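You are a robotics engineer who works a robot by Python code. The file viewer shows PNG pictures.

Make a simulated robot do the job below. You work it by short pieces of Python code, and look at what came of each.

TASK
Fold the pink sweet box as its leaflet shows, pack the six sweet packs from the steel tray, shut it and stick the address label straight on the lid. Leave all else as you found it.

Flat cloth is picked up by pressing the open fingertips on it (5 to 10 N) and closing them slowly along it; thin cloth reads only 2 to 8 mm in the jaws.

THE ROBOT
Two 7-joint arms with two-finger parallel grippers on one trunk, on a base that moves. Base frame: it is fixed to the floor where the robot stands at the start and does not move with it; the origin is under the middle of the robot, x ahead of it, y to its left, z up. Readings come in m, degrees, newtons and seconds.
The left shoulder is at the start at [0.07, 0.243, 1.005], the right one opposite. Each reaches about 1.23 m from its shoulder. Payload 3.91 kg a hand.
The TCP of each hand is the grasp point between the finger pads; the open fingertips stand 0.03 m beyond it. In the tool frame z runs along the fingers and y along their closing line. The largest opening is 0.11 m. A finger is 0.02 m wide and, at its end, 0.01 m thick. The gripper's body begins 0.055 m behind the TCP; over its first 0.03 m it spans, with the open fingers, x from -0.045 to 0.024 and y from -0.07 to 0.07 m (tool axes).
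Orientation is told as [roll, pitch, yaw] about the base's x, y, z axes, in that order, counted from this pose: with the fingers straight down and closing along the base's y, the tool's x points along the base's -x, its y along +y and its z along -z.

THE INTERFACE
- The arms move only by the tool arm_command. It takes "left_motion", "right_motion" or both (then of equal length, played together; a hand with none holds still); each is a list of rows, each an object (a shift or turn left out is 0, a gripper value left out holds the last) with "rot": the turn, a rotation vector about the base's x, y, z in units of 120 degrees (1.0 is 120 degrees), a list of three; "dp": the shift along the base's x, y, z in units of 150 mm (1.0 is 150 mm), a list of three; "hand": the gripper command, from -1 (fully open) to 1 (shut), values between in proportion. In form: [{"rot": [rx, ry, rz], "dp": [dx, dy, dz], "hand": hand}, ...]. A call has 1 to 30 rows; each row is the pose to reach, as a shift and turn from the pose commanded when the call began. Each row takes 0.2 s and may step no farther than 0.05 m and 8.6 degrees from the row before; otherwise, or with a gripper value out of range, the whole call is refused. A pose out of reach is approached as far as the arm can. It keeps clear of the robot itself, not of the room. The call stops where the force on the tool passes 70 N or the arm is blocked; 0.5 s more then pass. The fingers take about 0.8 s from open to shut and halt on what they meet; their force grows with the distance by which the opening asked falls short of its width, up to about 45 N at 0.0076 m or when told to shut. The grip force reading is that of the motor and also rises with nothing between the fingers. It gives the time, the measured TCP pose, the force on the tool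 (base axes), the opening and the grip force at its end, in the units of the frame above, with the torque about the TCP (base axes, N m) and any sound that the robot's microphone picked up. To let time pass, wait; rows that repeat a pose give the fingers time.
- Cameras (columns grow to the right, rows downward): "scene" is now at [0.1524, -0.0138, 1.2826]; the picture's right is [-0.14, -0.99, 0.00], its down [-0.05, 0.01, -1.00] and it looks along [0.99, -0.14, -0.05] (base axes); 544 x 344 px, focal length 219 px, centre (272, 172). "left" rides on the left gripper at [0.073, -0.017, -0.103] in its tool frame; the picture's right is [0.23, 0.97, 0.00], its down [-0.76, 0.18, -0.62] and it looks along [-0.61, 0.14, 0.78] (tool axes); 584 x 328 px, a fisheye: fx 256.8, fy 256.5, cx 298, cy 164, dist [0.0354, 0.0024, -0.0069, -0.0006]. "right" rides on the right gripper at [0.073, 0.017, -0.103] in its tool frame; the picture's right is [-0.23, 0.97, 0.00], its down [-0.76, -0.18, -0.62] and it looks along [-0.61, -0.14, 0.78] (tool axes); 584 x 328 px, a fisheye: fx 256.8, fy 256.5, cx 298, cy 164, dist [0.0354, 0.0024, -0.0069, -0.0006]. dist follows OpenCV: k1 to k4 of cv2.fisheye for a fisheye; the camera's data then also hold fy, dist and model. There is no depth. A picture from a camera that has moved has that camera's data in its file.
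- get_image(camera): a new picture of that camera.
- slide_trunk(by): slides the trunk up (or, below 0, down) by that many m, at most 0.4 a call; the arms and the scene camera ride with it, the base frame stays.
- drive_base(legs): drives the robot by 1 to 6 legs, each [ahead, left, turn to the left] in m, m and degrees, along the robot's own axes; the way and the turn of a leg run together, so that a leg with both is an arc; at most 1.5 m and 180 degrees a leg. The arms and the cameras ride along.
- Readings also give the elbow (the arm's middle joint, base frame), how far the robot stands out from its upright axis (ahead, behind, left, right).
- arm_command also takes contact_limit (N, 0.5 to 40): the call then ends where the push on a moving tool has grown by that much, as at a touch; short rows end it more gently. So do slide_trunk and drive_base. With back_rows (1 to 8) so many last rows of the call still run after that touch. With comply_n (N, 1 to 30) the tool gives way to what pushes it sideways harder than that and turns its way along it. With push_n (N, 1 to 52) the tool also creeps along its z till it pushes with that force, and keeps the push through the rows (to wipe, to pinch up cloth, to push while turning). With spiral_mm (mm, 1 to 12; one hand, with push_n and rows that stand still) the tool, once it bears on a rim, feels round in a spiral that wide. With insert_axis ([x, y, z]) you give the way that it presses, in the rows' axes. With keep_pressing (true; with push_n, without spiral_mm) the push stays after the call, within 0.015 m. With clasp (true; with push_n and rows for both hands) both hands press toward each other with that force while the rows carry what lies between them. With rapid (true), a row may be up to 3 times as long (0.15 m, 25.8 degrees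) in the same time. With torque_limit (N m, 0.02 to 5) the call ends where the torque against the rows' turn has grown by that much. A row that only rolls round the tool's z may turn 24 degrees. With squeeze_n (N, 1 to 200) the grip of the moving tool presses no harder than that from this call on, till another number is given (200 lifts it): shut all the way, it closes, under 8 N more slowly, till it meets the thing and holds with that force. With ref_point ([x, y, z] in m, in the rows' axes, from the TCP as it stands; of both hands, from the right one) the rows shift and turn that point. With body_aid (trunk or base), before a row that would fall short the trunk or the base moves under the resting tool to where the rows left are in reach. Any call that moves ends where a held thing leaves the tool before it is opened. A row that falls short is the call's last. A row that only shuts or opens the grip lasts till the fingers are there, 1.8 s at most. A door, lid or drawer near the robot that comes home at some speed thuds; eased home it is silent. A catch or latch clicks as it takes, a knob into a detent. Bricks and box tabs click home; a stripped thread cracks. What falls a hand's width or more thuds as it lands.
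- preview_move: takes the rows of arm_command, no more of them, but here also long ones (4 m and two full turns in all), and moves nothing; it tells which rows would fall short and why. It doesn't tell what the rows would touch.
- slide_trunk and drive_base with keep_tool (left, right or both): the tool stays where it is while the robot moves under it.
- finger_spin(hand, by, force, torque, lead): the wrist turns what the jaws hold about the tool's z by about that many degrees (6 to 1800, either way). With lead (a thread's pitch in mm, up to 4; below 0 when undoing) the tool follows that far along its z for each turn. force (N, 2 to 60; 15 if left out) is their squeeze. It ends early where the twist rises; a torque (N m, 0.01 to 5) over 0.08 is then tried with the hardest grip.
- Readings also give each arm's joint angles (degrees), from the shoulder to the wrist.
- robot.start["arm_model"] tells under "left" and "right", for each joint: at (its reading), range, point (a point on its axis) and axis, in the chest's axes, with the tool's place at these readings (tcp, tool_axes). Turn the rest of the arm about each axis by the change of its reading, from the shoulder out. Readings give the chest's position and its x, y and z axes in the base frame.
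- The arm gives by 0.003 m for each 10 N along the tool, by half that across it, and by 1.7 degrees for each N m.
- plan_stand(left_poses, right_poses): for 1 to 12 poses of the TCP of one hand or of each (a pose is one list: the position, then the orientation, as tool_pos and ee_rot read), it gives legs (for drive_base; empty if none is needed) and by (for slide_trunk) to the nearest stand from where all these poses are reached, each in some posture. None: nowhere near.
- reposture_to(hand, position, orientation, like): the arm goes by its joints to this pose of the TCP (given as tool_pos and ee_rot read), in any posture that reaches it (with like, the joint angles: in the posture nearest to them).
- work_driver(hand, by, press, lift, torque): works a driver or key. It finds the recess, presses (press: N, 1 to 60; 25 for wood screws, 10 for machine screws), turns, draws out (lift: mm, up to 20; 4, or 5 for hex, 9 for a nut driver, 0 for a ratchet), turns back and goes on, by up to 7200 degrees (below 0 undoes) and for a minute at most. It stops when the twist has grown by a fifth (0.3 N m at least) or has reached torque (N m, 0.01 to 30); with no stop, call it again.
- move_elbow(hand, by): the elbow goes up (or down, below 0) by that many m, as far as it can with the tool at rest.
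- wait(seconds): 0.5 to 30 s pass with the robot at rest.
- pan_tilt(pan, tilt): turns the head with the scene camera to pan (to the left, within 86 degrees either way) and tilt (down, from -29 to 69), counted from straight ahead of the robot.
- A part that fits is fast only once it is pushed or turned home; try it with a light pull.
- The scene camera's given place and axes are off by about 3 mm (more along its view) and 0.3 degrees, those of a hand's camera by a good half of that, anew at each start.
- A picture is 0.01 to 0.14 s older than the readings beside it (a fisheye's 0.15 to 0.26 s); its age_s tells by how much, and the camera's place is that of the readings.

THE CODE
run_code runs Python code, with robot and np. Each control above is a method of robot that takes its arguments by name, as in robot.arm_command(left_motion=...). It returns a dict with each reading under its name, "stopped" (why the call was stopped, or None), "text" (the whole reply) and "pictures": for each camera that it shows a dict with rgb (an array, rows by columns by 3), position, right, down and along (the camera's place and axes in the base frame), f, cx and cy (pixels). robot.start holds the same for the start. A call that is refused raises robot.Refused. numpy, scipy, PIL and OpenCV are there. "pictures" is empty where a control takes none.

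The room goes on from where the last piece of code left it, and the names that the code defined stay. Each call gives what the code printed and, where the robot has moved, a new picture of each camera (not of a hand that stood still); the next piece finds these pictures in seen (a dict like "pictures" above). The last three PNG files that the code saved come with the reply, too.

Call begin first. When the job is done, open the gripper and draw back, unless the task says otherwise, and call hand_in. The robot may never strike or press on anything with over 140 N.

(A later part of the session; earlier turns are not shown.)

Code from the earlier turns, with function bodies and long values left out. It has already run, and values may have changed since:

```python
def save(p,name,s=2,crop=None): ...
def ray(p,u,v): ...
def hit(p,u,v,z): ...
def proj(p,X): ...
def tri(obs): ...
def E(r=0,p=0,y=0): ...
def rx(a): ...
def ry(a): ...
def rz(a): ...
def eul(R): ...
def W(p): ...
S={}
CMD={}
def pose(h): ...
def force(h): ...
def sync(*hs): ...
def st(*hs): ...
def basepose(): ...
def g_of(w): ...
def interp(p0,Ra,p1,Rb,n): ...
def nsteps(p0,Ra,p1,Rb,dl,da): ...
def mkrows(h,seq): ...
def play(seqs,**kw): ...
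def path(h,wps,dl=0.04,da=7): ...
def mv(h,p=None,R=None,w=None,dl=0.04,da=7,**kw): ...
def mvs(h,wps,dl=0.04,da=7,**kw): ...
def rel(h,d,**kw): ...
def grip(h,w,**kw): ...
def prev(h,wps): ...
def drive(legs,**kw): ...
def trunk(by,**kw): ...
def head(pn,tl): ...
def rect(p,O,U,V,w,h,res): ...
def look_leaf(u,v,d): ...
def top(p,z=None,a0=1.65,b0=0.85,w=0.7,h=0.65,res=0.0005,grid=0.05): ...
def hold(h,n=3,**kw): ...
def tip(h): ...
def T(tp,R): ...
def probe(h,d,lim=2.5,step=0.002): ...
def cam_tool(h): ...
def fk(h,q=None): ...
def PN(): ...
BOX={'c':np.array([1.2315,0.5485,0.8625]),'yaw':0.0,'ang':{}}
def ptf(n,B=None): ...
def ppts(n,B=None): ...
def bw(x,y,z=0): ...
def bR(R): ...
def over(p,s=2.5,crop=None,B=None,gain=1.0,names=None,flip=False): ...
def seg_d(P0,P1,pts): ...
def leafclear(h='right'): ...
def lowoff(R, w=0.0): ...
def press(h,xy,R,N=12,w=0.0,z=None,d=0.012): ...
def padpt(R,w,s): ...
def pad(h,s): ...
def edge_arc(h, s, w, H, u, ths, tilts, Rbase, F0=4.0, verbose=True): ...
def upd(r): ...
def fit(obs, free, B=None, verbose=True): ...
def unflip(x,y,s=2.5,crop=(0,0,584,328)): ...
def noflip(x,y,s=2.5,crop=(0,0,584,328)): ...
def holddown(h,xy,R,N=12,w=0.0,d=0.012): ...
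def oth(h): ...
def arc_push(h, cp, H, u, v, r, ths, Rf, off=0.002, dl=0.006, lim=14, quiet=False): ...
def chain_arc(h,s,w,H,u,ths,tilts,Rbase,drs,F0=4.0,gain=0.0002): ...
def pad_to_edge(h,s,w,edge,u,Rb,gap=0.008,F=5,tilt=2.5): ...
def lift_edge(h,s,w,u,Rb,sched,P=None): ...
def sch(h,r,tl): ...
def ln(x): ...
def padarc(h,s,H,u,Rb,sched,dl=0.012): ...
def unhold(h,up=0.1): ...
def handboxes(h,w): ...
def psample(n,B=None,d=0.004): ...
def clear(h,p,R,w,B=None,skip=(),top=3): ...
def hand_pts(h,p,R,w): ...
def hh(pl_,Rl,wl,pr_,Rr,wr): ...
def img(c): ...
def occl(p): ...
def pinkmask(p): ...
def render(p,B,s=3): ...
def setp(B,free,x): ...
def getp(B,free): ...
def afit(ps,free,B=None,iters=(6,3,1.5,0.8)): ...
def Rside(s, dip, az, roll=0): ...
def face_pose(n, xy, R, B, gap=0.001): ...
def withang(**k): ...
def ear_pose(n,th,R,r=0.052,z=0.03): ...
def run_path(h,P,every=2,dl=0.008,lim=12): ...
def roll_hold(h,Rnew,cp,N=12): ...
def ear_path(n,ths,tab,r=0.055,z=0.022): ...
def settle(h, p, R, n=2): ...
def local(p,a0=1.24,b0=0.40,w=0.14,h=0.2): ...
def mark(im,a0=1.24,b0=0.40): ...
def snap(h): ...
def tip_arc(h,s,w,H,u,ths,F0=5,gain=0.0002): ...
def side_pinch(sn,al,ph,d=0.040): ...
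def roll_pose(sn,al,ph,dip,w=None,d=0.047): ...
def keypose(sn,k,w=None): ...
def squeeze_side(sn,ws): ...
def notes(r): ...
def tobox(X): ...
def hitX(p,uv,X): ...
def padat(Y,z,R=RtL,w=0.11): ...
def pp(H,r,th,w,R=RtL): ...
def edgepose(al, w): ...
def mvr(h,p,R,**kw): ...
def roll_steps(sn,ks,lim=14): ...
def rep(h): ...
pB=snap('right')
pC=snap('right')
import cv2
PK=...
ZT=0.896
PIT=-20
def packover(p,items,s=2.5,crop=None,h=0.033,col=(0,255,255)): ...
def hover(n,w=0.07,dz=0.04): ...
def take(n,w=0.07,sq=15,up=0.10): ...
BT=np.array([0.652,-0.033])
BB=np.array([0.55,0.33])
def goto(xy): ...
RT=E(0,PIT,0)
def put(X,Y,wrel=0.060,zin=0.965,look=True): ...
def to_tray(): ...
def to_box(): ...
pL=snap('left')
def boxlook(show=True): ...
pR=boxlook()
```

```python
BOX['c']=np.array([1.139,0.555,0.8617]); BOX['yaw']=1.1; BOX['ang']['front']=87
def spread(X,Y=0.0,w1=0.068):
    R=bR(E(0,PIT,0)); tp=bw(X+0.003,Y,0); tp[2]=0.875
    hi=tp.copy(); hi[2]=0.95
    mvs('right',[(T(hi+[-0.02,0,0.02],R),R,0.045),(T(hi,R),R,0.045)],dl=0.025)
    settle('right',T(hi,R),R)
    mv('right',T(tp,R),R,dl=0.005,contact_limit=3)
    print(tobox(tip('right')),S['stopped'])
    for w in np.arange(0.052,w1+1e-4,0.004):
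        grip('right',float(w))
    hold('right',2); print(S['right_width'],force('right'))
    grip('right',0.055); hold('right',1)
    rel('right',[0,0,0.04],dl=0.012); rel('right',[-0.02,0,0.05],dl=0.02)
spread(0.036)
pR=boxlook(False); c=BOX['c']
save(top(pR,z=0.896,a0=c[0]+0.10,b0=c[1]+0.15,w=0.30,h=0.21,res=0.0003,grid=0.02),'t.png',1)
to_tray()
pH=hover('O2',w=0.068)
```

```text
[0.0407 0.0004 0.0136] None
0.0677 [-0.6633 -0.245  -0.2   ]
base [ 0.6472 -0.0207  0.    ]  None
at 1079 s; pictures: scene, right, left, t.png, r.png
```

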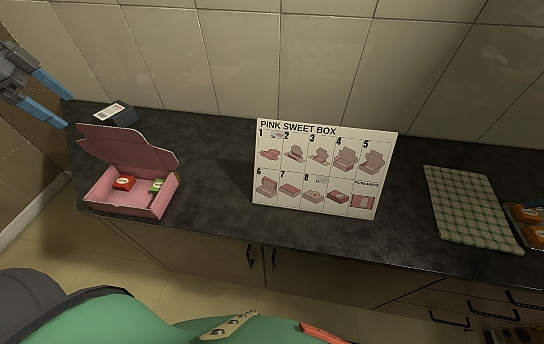

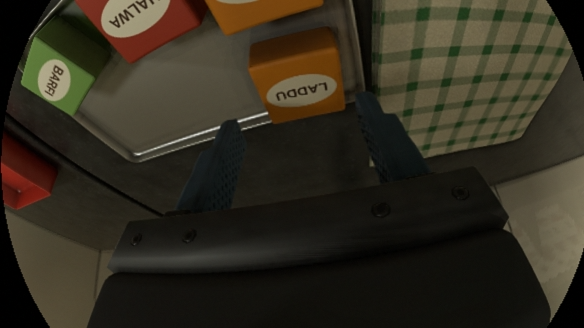

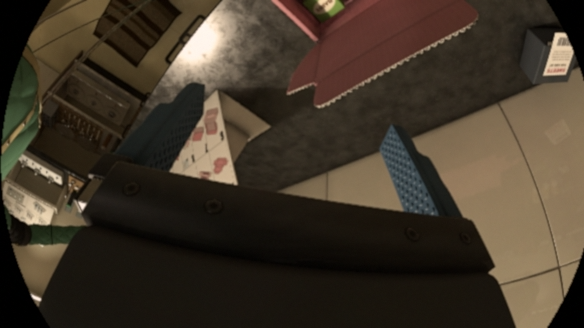

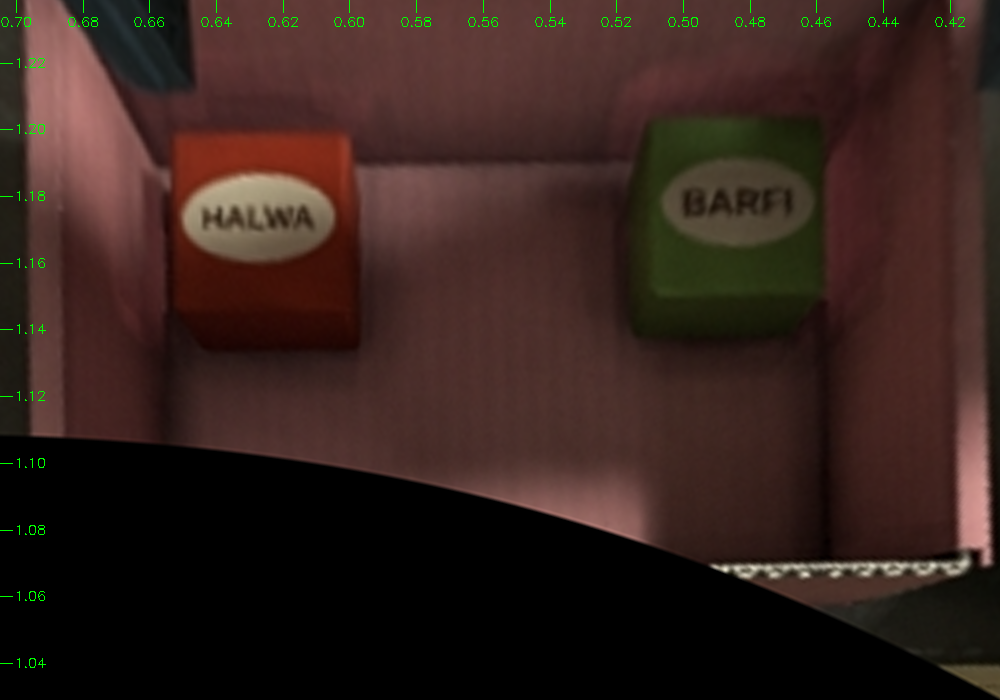

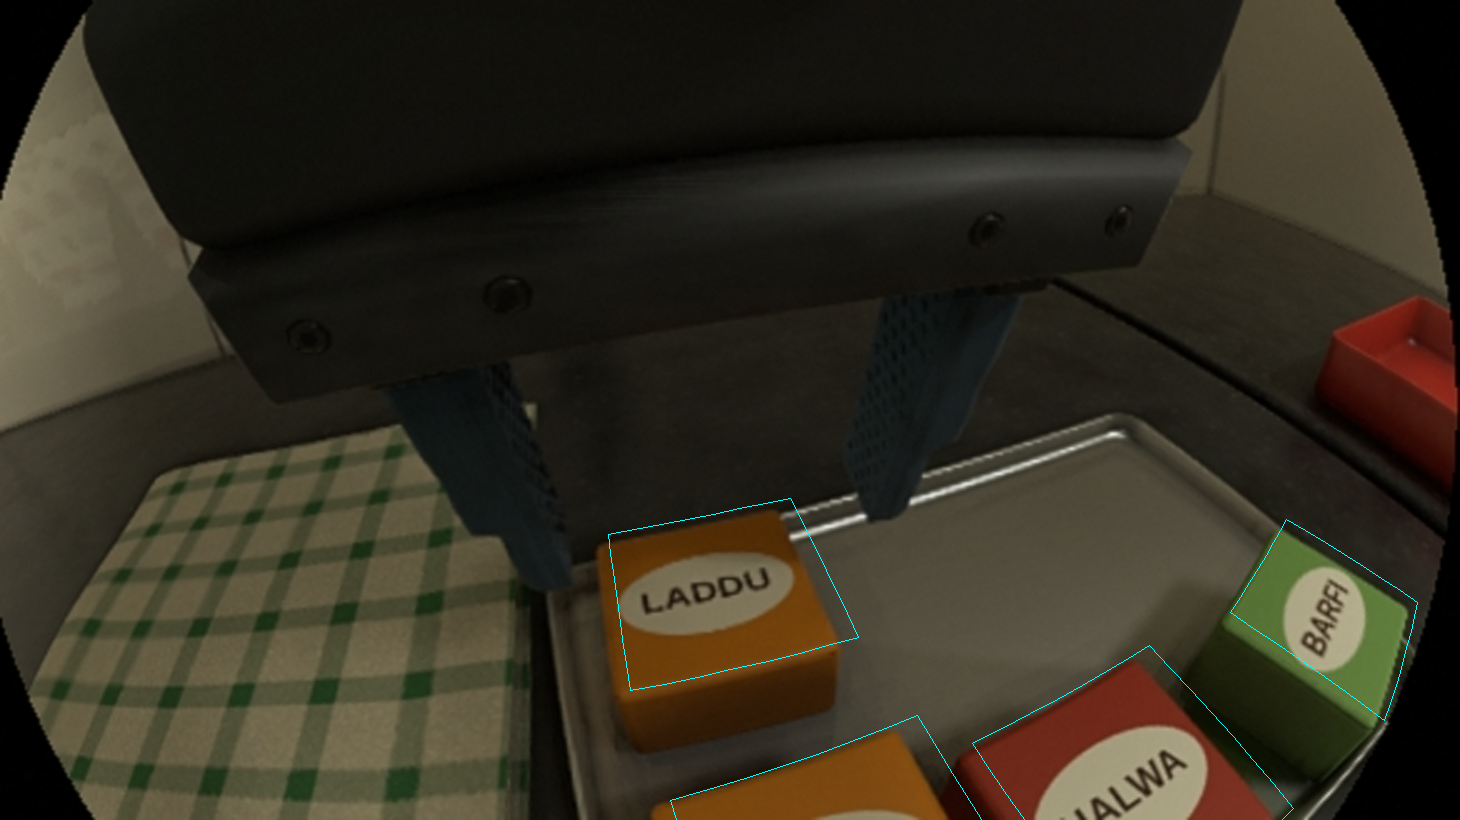

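```python
from scipy import ndimage as ndi
def rectz(p,c,z,half=0.045,res=0.0004):
    n=int(2*half/res); ii,jj=np.mgrid[0:n,0:n]
    A=c[0]+half-(ii+0.5)*res; Bb=c[1]+half-(jj+0.5)*res
    X=np.stack([A,Bb,np.full_like(A,z)],-1).reshape(-1,3)
    uv=np.array(proj(p,X)).reshape(n,n,2).astype(np.float32)
    return cv2.remap(p['rgb'],uv[...,0],uv[...,1],cv2.INTER_CUBIC),A,Bb
def oval(p,c,z=0.896):
    im,A,Bb=rectz(p,c,z)
    f=im.astype(float); r=f[...,2]/(f.max(-1)+1); v=f.max(-1)
    n=im.shape[0]; cen=f[n//2-35:n//2+35,n//2-35:n//2+35]
    bl=cv2.GaussianBlur(f[...,2],(0,0),1); hi=np.percentile(bl[n//2-35:n//2+35,n//2-35:n//2+35],85)
    lo=np.percentile(bl[n//2-55:n//2+55,n//2-55:n//2+55],15)
    m=ndi.binary_fill_holes(ndi.binary_closing(bl>(hi+lo)/2,iterations=3))
    m=ndi.binary_opening(m,iterations=4)
    L,k=ndi.label(m); l=L[n//2,n//2]
    if l==0: return None
    mm=L==l; a=A[mm]; b=Bb[mm]; C=np.cov(np.stack([a,b])); w,V=np.linalg.eigh(C); u=V[:,1]*np.sign(V[1,1])
    return np.array([a.mean(),b.mean(),np.degrees(np.arctan2(-u[0],u[1])),4*np.sqrt(w[1]),4*np.sqrt(w[0])])
print(oval(pH,PK['O2'][:2]),PK['O2'])
print(oval(pR,[1.173,0.627]),oval(pR,[1.178,0.483]))
for k,c in(('O1',[1.2085,-0.796]),('R1',[1.1975,-0.8575]),('G1',[1.2005,-0.9465])): print(k,oval(pB,c),oval(pC,c))
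```

```text
[ 1.2865 -0.7936 -5.0395  0.0455  0.0261] [1.288, -0.798, -4.5]
[1.1746 0.6282 3.9099 0.0454 0.0247] [1.1782 0.484  0.4904 0.0453 0.0263]
O1 [ 1.2099 -0.7958 -0.4152  0.0463  0.0266] [ 1.2085 -0.7954 -0.3708  0.0461  0.0266]
R1 [ 1.1983 -0.8583  1.2279  0.0463  0.0267] [ 1.1969 -0.8576  1.1149  0.0461  0.0266]
G1 [ 1.2018 -0.9477 15.3452  0.0465  0.0267] [ 1.2003 -0.9468 15.2588  0.0461  0.0265]
at 1079 s; pictures: none, as the robot has not moved
```

```python
def refine(n,p):
    o=oval(p,PK[n][:2]); print(n,o,'was',PK[n])
    if o is None or not(0.041<o[3]<0.050 and 0.023<o[4]<0.030): print('BAD OVAL'); return False
    # express against the commanded pose
    d=CMD['right'][0]-pose('right')[0] if False else np.zeros(3)
    PK[n][0]=o[0]; PK[n][1]=o[1]; return True
if refine('O2',pH) and take('O2',w=0.068,sq=22):
    del PK['O2']
    to_box()
    if S['right_width']>0.045:
        ok=put(0.036,0.0005)
        if ok:
            pR=boxlook()
```

```text
O2 [ 1.2865 -0.7936 -5.0395  0.0455  0.0261] was [1.288, -0.798, -4.5]
down [ 1.2898 -0.7936  0.8755] [-0.0951  0.1759 -0.2   ] None
w 0.0545 g 21.2 [ 0.2378 -0.4398 -0.4   ]
lifted w 0.0545 [ 0.3232  1.0842 -0.4   ]
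base [0.554  0.3219 0.    ]  None
at box w 0.054
mid [ 0.0379 -0.0019  0.0279] [ 1.1389 -0.6347 -0.9   ] None
STOPPED stopped in row 7 (right hand): the force on the tool changed by as much as was asked; the commanded pose now lies on the row's line, as far along as the tool got
down [ 0.0383 -0.0007  0.0173] 0.8789915280463987 [-0.5897  0.2496 -0.6   ] stopped in row 7 (right hand): the force on the tool changed by as much as was asked; the commanded pose now lies on the row's line, as far along as the tool got
open 0.0601 [ 0.1831 -0.1284  0.1   ]
F [-0.0143  0.447   0.1   ]
at 1115 s; pictures: scene, right, left, t.png, t2.png, r.png
```

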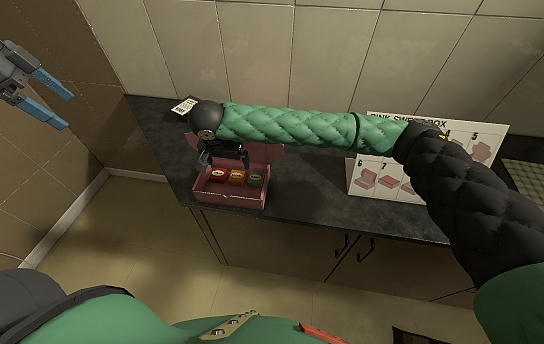

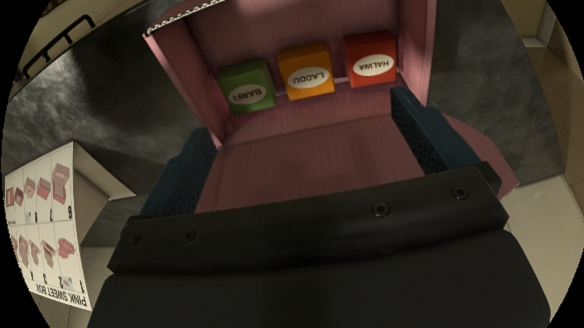

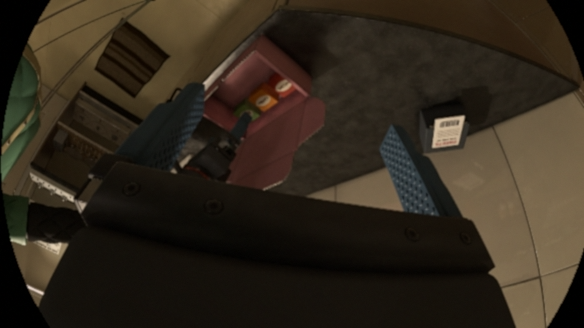

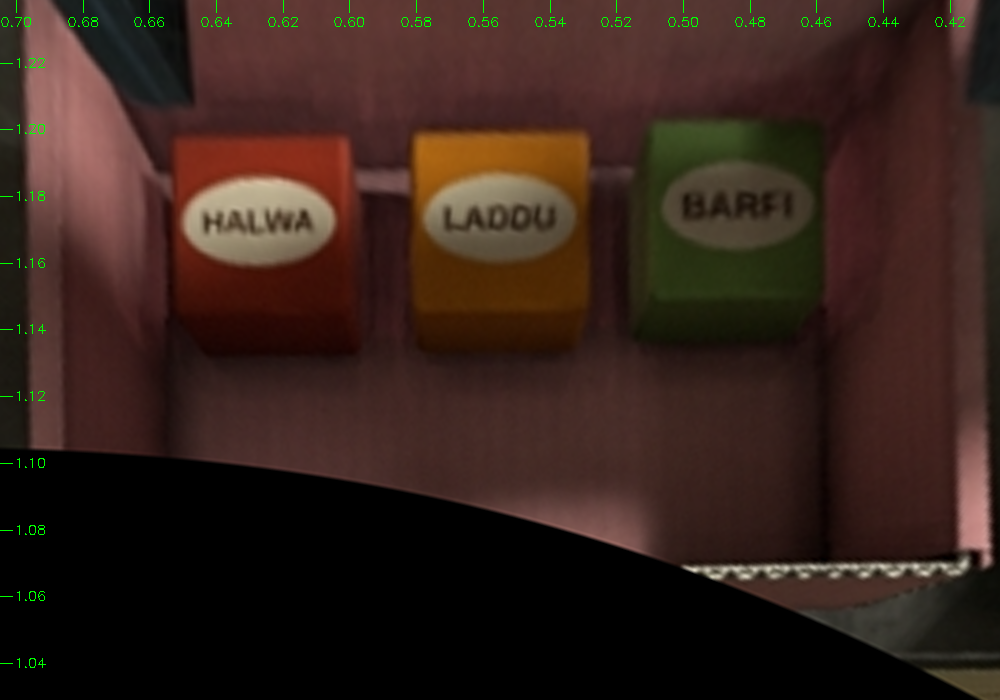

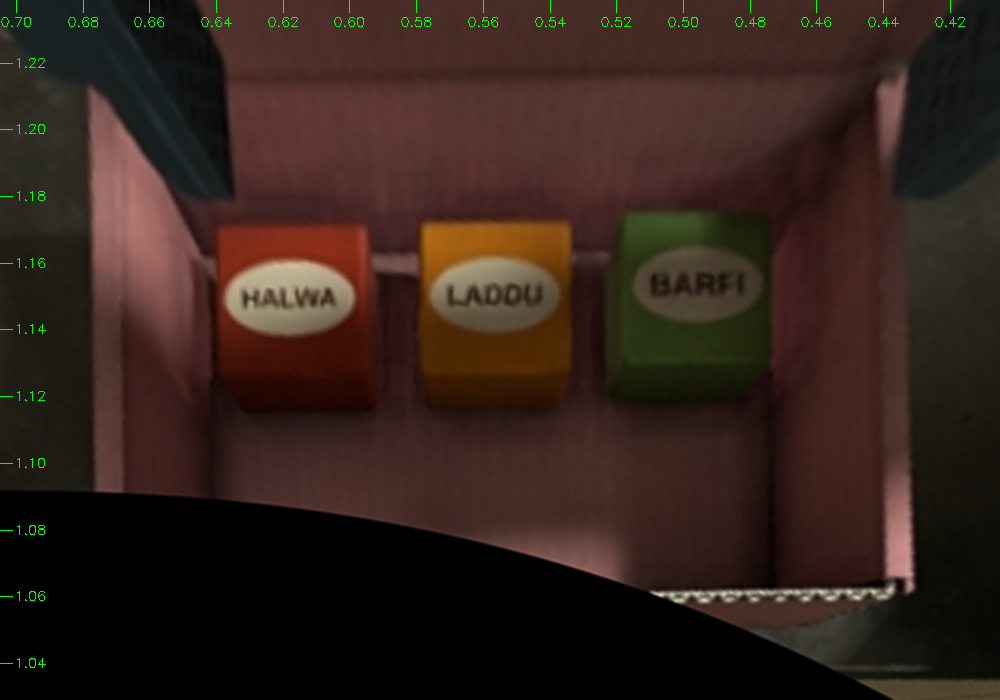

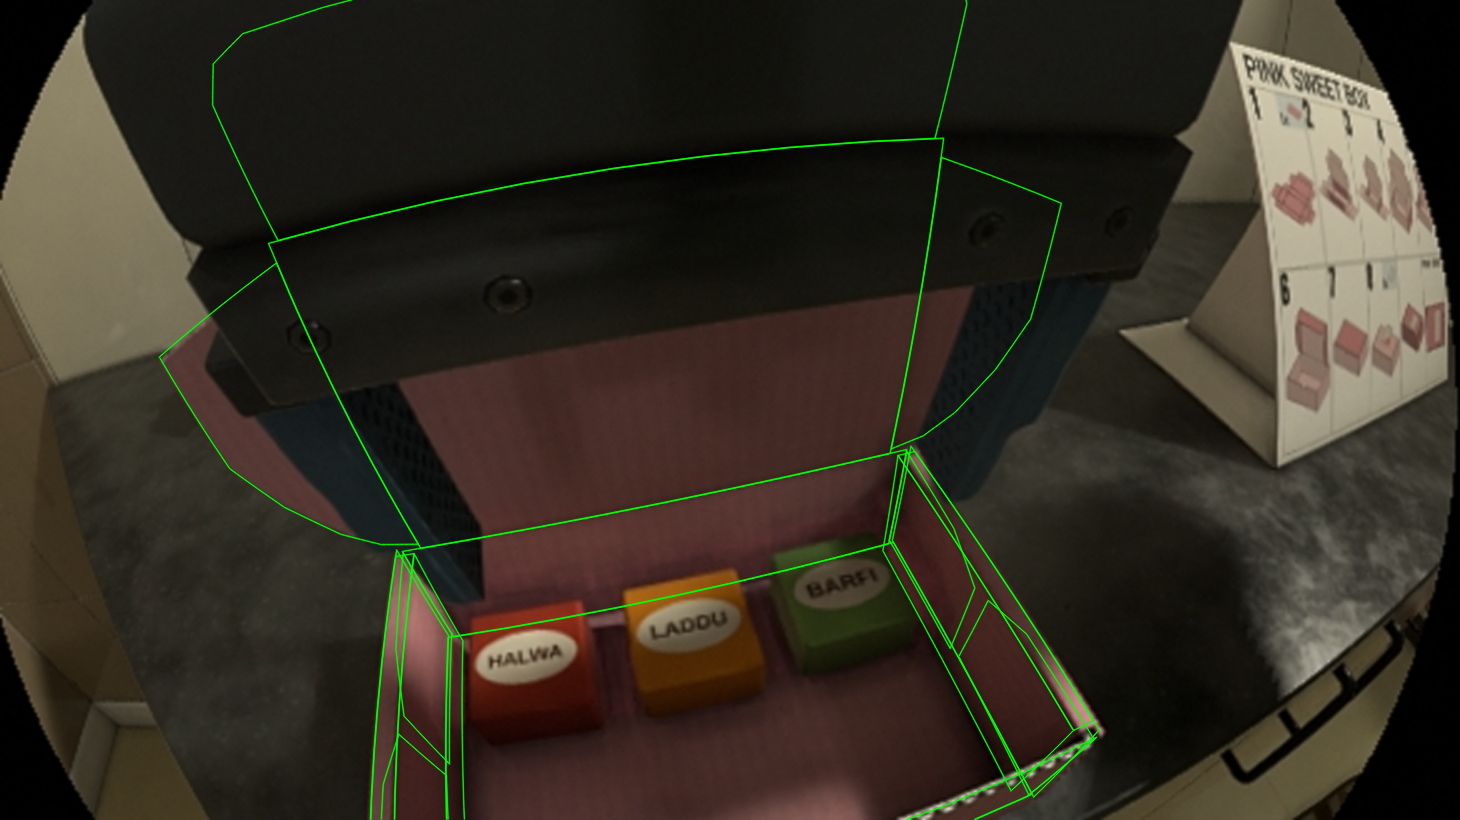

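```python
to_tray()
pH=hover('G1',w=0.068)
if refine('G1',pH) and take('G1',w=0.068,sq=22):
    del PK['G1']
    to_box()
    if S['right_width']>0.045:
        ok=put(-0.028,-0.064)
        if ok:
            pR=boxlook(False); c=BOX['c']
            save(top(pR,z=0.896,a0=c[0]+0.10,b0=c[1]+0.15,w=0.30,h=0.21,res=0.0003,grid=0.02),'t.png',1)
```

```text
base [ 0.6482 -0.0383 -1.1   ]  None
G1 [ 1.1998 -0.9477 15.546   0.0456  0.0262] was [1.1995, -0.9485, 14.8]
down [ 1.2034 -0.9469  0.8764] [0.6229 0.1094 0.    ] None
w 0.0546 g 21.4 [ 0.3186 -0.1688  0.5   ]
lifted w 0.0546 [ 0.3186 -0.1688 -0.7   ]
base [0.5471 0.3249 0.3   ]  None
at box w 0.0546
mid [-0.0253 -0.0634  0.0253] [-0.2307  0.2163 -1.    ] None
STOPPED stopped in row 9 (right hand): the force on the tool changed by as much as was asked; the commanded pose now lies on the row's line, as far along as the tool got
down [-0.0235 -0.0643  0.0136] 0.8752913991538979 [-0.1427  0.2639 -1.    ] stopped in row 9 (right hand): the force on the tool changed by as much as was asked; the commanded pose now lies on the row's line, as far along as the tool got
open 0.0601 [-0.4945  0.0736 -0.4   ]
F [ 1.0484  0.7942 -0.6   ]
at 1167 s; pictures: scene, left, r.png, t.png
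```

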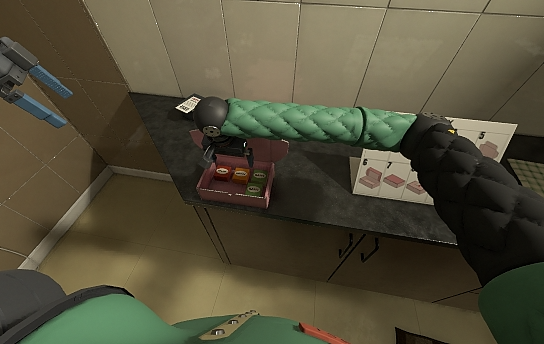

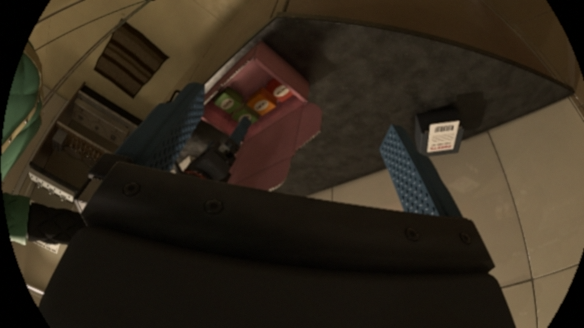

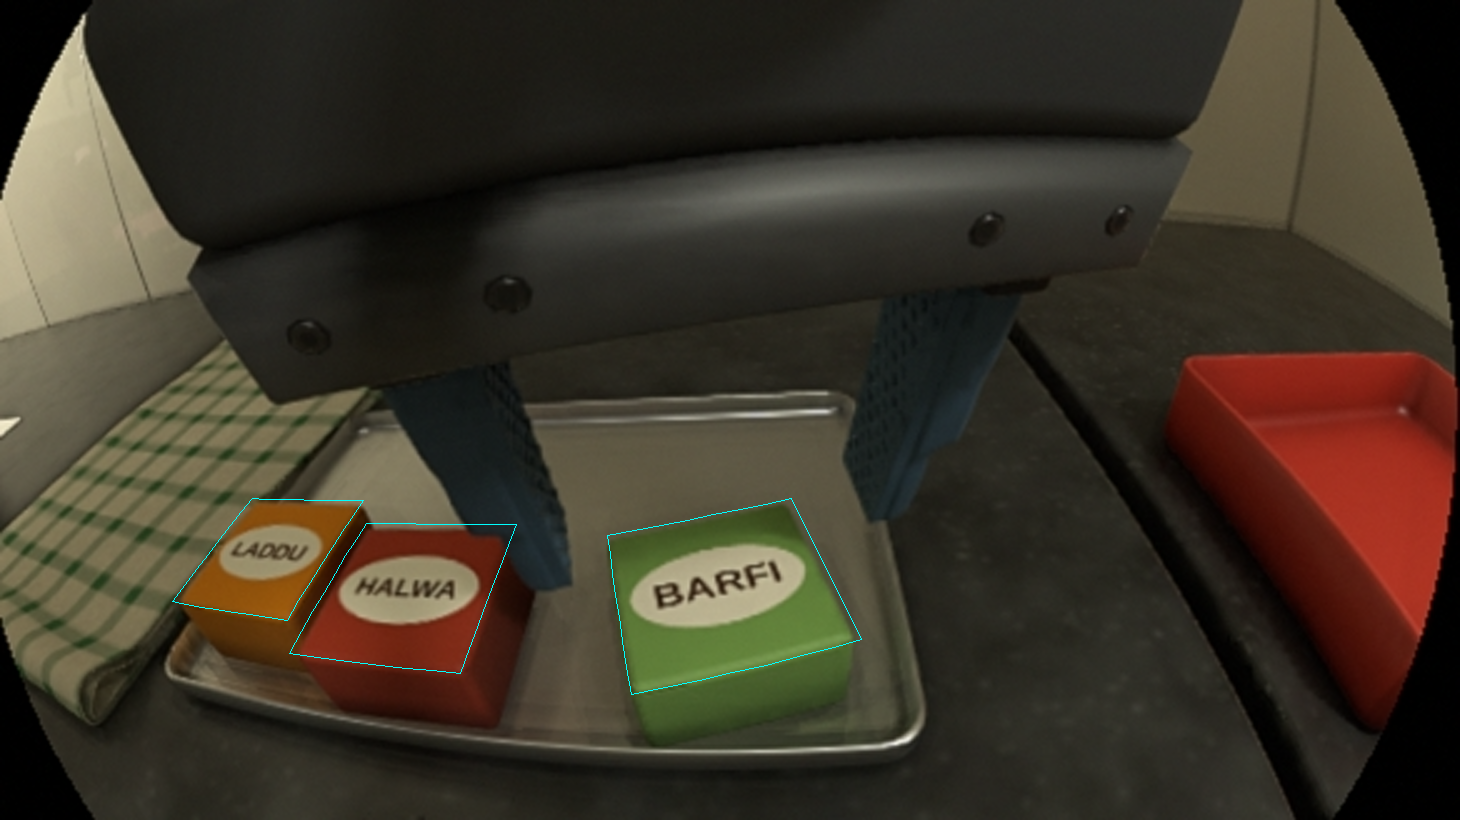

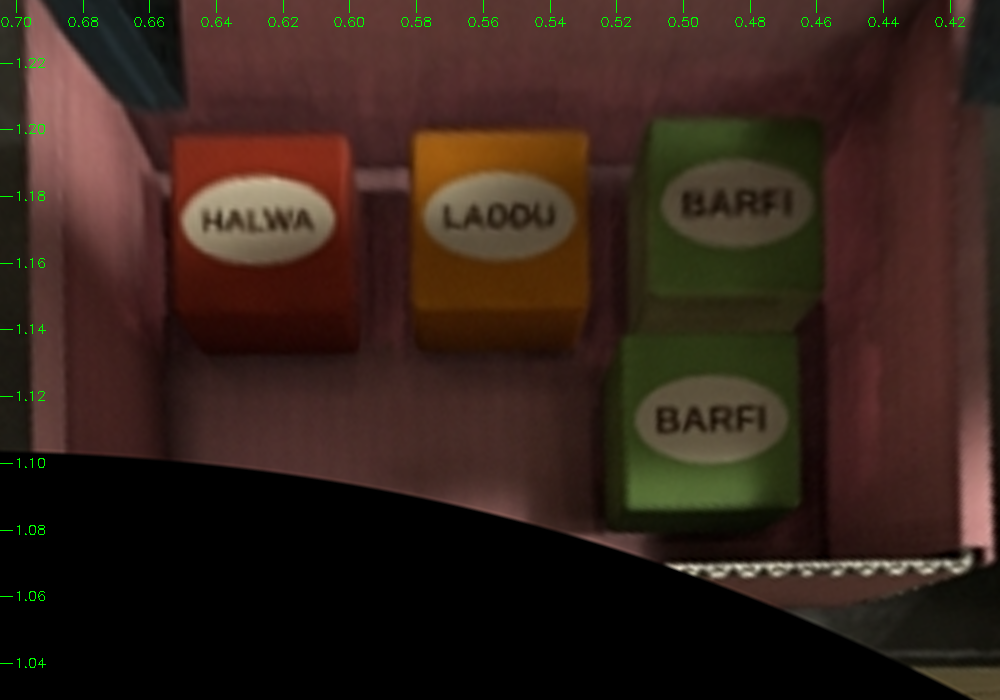

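```python
to_tray()
pH=hover('R1',w=0.07,dz=0.05)
ok=refine('R1',pH); refine('O1',pH)
a,b,y=PK['R1']; R=E(0,0,y-90)
W_=[(T([a,b,0.96],R),R,0.07),(T([a,b,0.915],R),R,0.07)]
prev('right',W_)
mvs('right',W_); settle('right',W_[1][0],R)
st()
p=snap('right'); save(packover(p,[(*PK[k],ZT) for k in PK])[::-1,::-1].copy(),'r.png',1)
print(oval(p,PK['R1'][:2]))
```

```text
base [ 0.655  -0.0311  1.1   ]  None
R1 [ 1.1962 -0.857   0.3914  0.0457  0.0261] was [1.1965000000000001, -0.8595, 0.4]
O1 [ 1.2074 -0.7947 -2.8177  0.0452  0.0256] was [1.2075, -0.798, 0]
every row is in reach
left p [1.1056 0.5192 1.282 ] rpy [ -0.2 -18.  -53.7] F [0.  0.4 0.1] w 0.1098 g 0.1 q [114.6, 103.7, -94.7, 129.6, 106.4, -92.2, -26.0]
right p [ 1.1952 -0.859   0.944 ] rpy [ -0.4   0.1 -89.5] F [-0.1 -0.6 -0.5] w 0.07 g 0.1 q [67.0, 94.3, -91.3, 92.6, 90.7, -66.0, 88.8]
[ 1.2007 -0.8549  0.9823  0.0458  0.0265]
at 1191 s; pictures: scene, right, left, r.png
```

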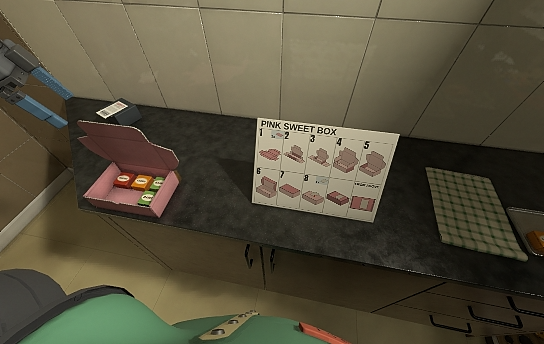

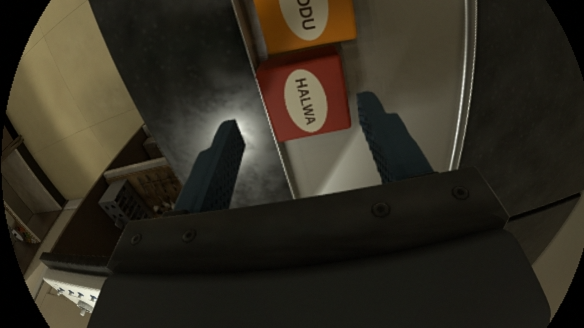

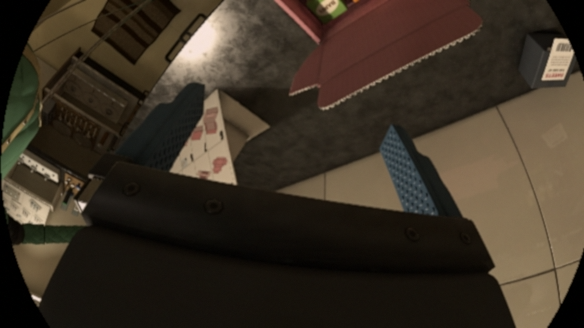

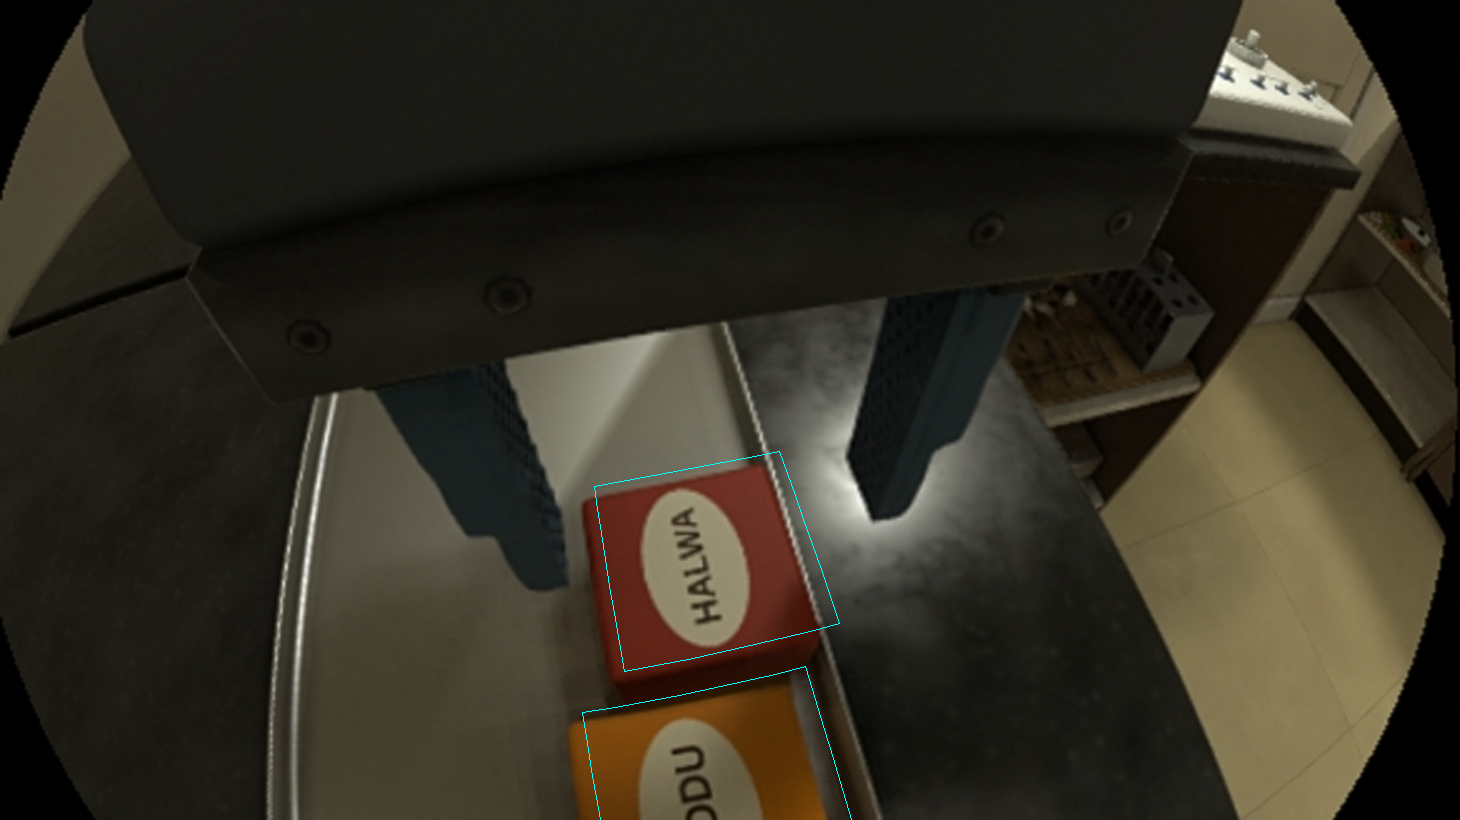

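```python
a,b=1.199,-0.856
mv('right',T([a,b,0.91],R),R)
mv('right',T([a,b,0.879],R),R,dl=0.005,contact_limit=3); print(tip('right'),S['stopped'])
grip('right',0.0,squeeze_n=20); hold('right',2); print(S['right_width'],force('right'))
rel('right',[0,0,0.008],dl=0.004)
rel('right',[0.035,-0.035,0],dl=0.012)
rel('right',[0,0,-0.012],dl=0.002,contact_limit=2.5); t=tip('right'); print(t,S['stopped'])
sync('right'); grip('right',0.068); hold('right',2); rel('right',[0,0,0.06],dl=0.015)
PK['R1']=[t[0],t[1],0.4]
pH=hover('R1',w=0.068)
ok=refine('R1',pH)
```

```text
[ 1.1978 -0.8554  0.8792] None
0.0545 [ 0.4945 -0.0736 -0.2   ]
STOPPED stopped in row 6 (right hand): the force on the tool changed by as much as was asked; the commanded pose now lies on the row's line, as far along as the tool got
[ 1.2324 -0.8931  0.8791] stopped in row 6 (right hand): the force on the tool changed by as much as was asked; the commanded pose now lies on the row's line, as far along as the tool got
R1 [ 1.2301 -0.8923 -0.005   0.0454  0.026 ] was [np.float64(1.2324027361486614), np.float64(-0.8930926058823836), 0.4]
at 1210 s; pictures: scene, right, r.png
```

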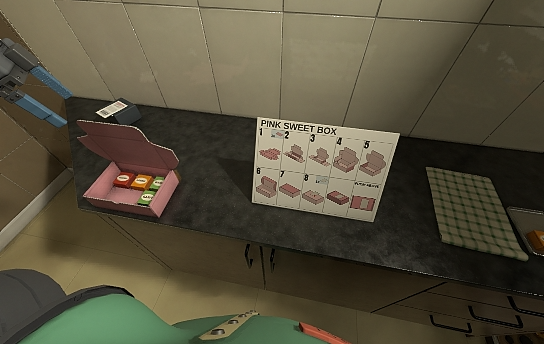

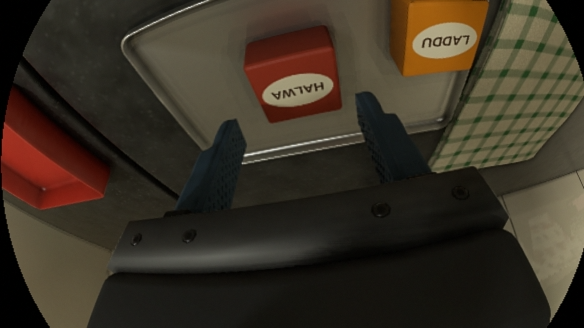

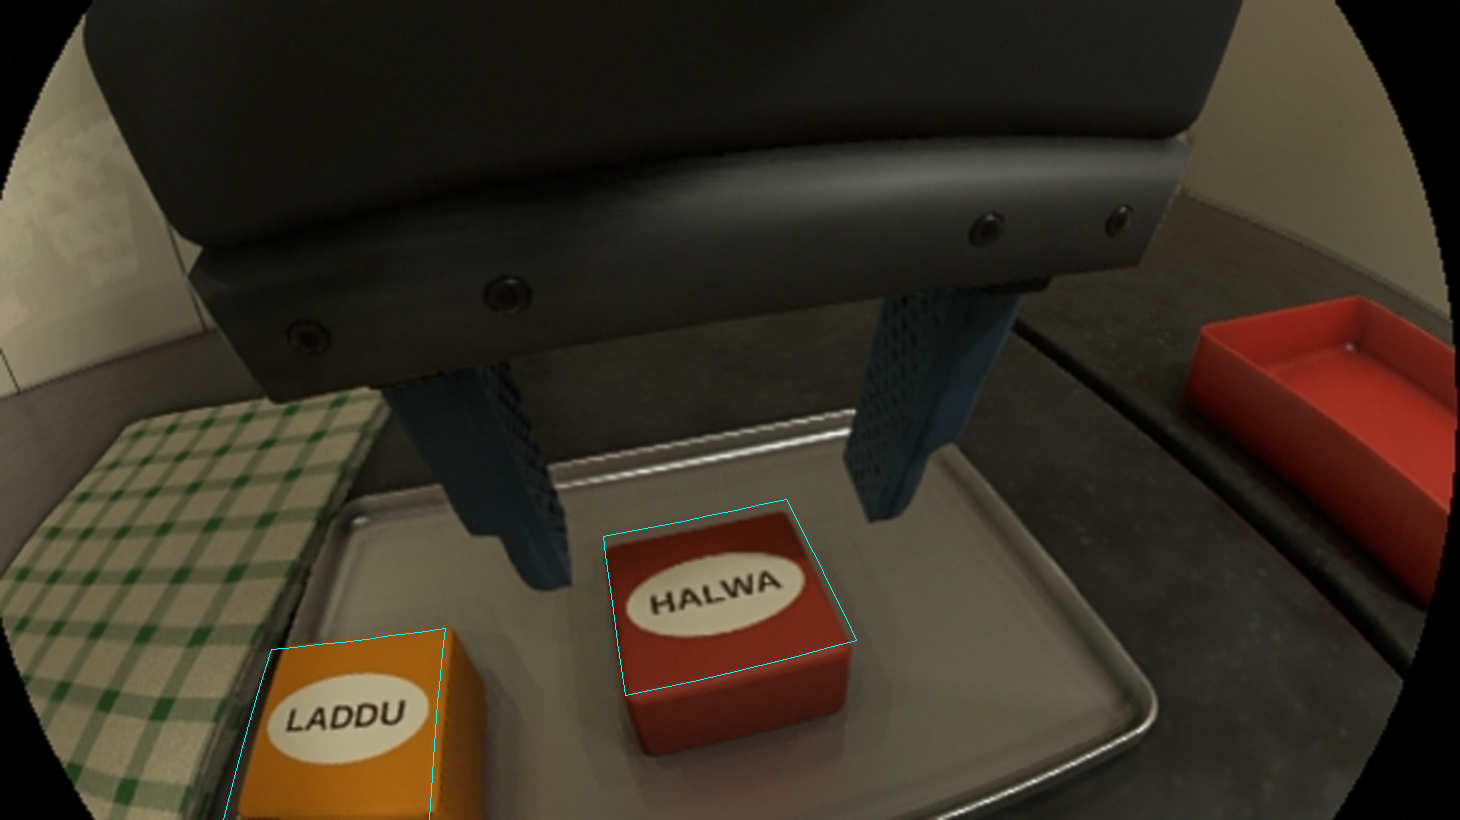

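```python
if ok and take('R1',w=0.068,sq=22):
    del PK['R1']
    to_box()
    if S['right_width']>0.045:
        ok=put(-0.028,0.064)
        if ok:
            spread(-0.028)
            pR=boxlook(False); c=BOX['c']
            save(top(pR,z=0.896,a0=c[0]+0.10,b0=c[1]+0.15,w=0.30,h=0.21,res=0.0003,grid=0.02),'t.png',1)
```

```text
down [ 1.2318 -0.8942  0.8781] [-0.3662  0.2567  0.    ] None
w 0.0545 g 21.1 [-0.7656  0.1544  0.6   ]
lifted w 0.0545 [ 0.9702 -0.9533 -1.6   ]
base [ 0.5516  0.3327 -0.1   ]  None
at box w 0.0545
mid [-0.024   0.0634  0.0296] [ 0.1759  0.0951 -1.    ] None
STOPPED stopped in row 9 (right hand): the force on the tool changed by as much as was asked; the commanded pose now lies on the row's line, as far along as the tool got
down [-0.0248  0.0646  0.0141] 0.875827215346818 [-0.6633 -0.245  -1.    ] stopped in row 9 (right hand): the force on the tool changed by as much as was asked; the commanded pose now lies on the row's line, as far along as the tool got
open 0.0604 [-0.1902  0.3519 -0.1   ]
F [ 0.0808  0.2711 -0.6   ]
[-0.0235 -0.0019  0.0144] None
0.0683 [ 0.9676  0.5232 -0.6   ]
at 1261 s; pictures: scene, right, left, t.png
```

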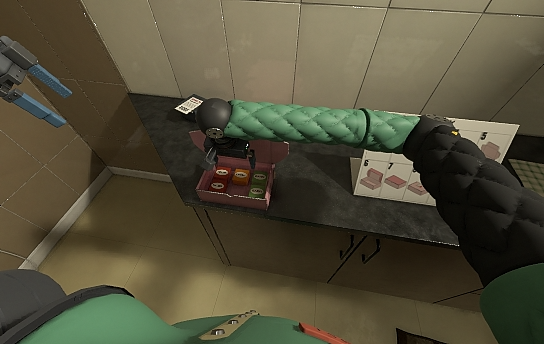

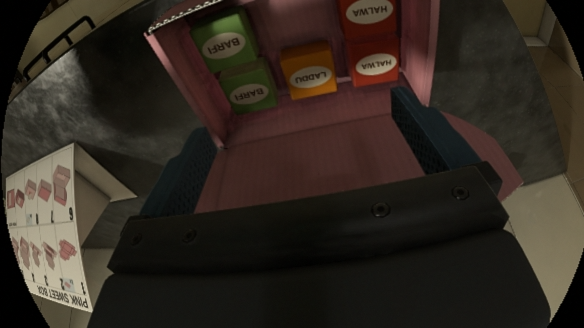

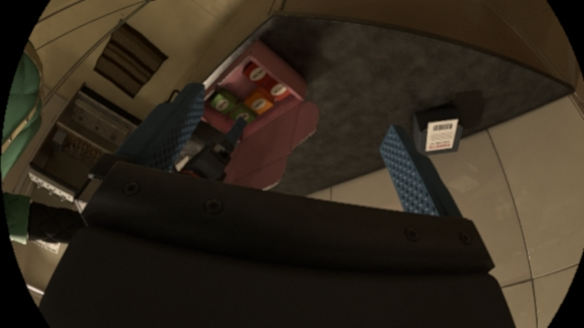

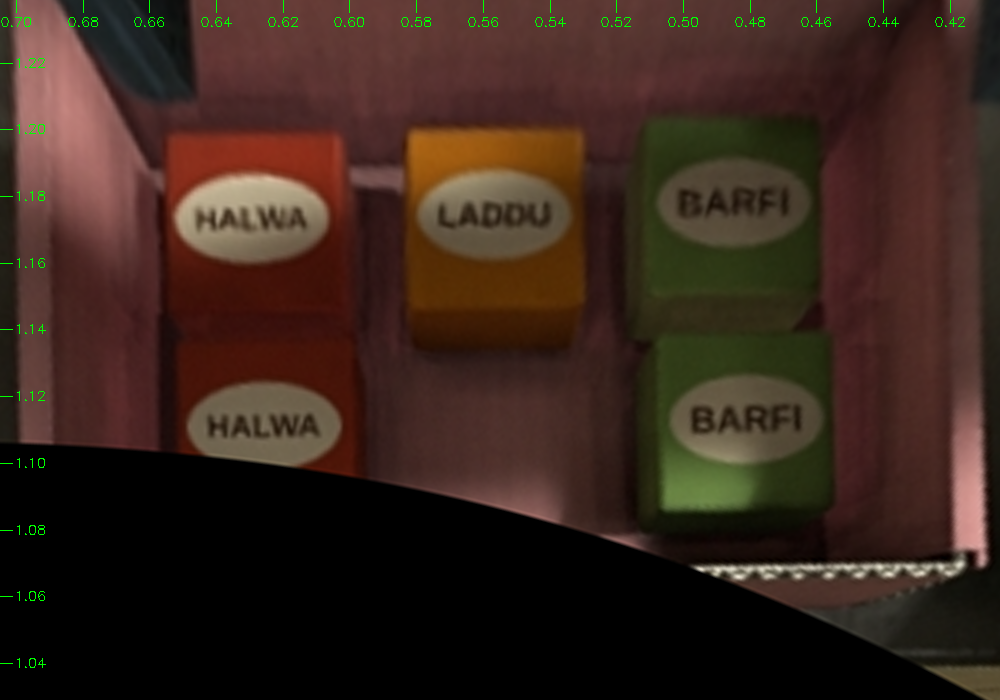

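```python
to_tray()
PK['O1'][2]=-0.4
pH=hover('O1',w=0.068)
if refine('O1',pH) and take('O1',w=0.068,sq=22):
    del PK['O1']
    mv('right',[1.16,-0.87,1.12],RT)
    pT=snap('right')
    save(top(pT,z=0.873,a0=1.40,b0=-0.68,w=0.36,h=0.28,res=0.0004,grid=0.02),'t2.png',1)
    to_box()
    if S['right_width']>0.045:
        ok=put(-0.028,-0.0015)
        if ok:
            mv('right',[1.085,0.555,1.06],E(0,-14,0),0.11)
            pR=snap('right'); c=BOX['c']
            save(top(pR,z=0.896,a0=c[0]+0.10,b0=c[1]+0.15,w=0.30,h=0.21,res=0.0003,grid=0.02),'t.png',1)
            save(over(pR,flip=True),'r.png',1)
```

```text
base [ 0.6558 -0.0331  0.1   ]  None
O1 [ 1.2073 -0.7935 -1.4314  0.0448  0.0255] was [np.float64(1.207431940509915), np.float64(-0.7946531161473088), -0.4]
down [ 1.2106 -0.7957  0.8746] [0.2567 0.3662 0.6   ] None
w 0.0541 g 21.4 [ 1.3364 -1.21    2.1   ]
lifted w 0.0541 [-0.1094  0.6229 -0.9   ]
base [ 0.55    0.3323 -0.7   ]  None
at box w 0.0541
mid [-0.0243 -0.0032  0.0264] [ 0.6966  0.604  -0.7   ] None
STOPPED stopped in row 8 (right hand): the force on the tool changed by as much as was asked; the commanded pose now lies on the row's line, as far along as the tool got
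down [-0.0241 -0.0033  0.0129] 0.8746093931242932 [-0.2971 -0.5017 -0.8   ] stopped in row 8 (right hand): the force on the tool changed by as much as was asked; the commanded pose now lies on the row's line, as far along as the tool got
open 0.0604 [ 0.2235  0.0072 -0.3   ]
F [0.7037 0.3805 0.3   ]
at 1315 s; pictures: scene, right, left, t2.png, t.png, r.png
```

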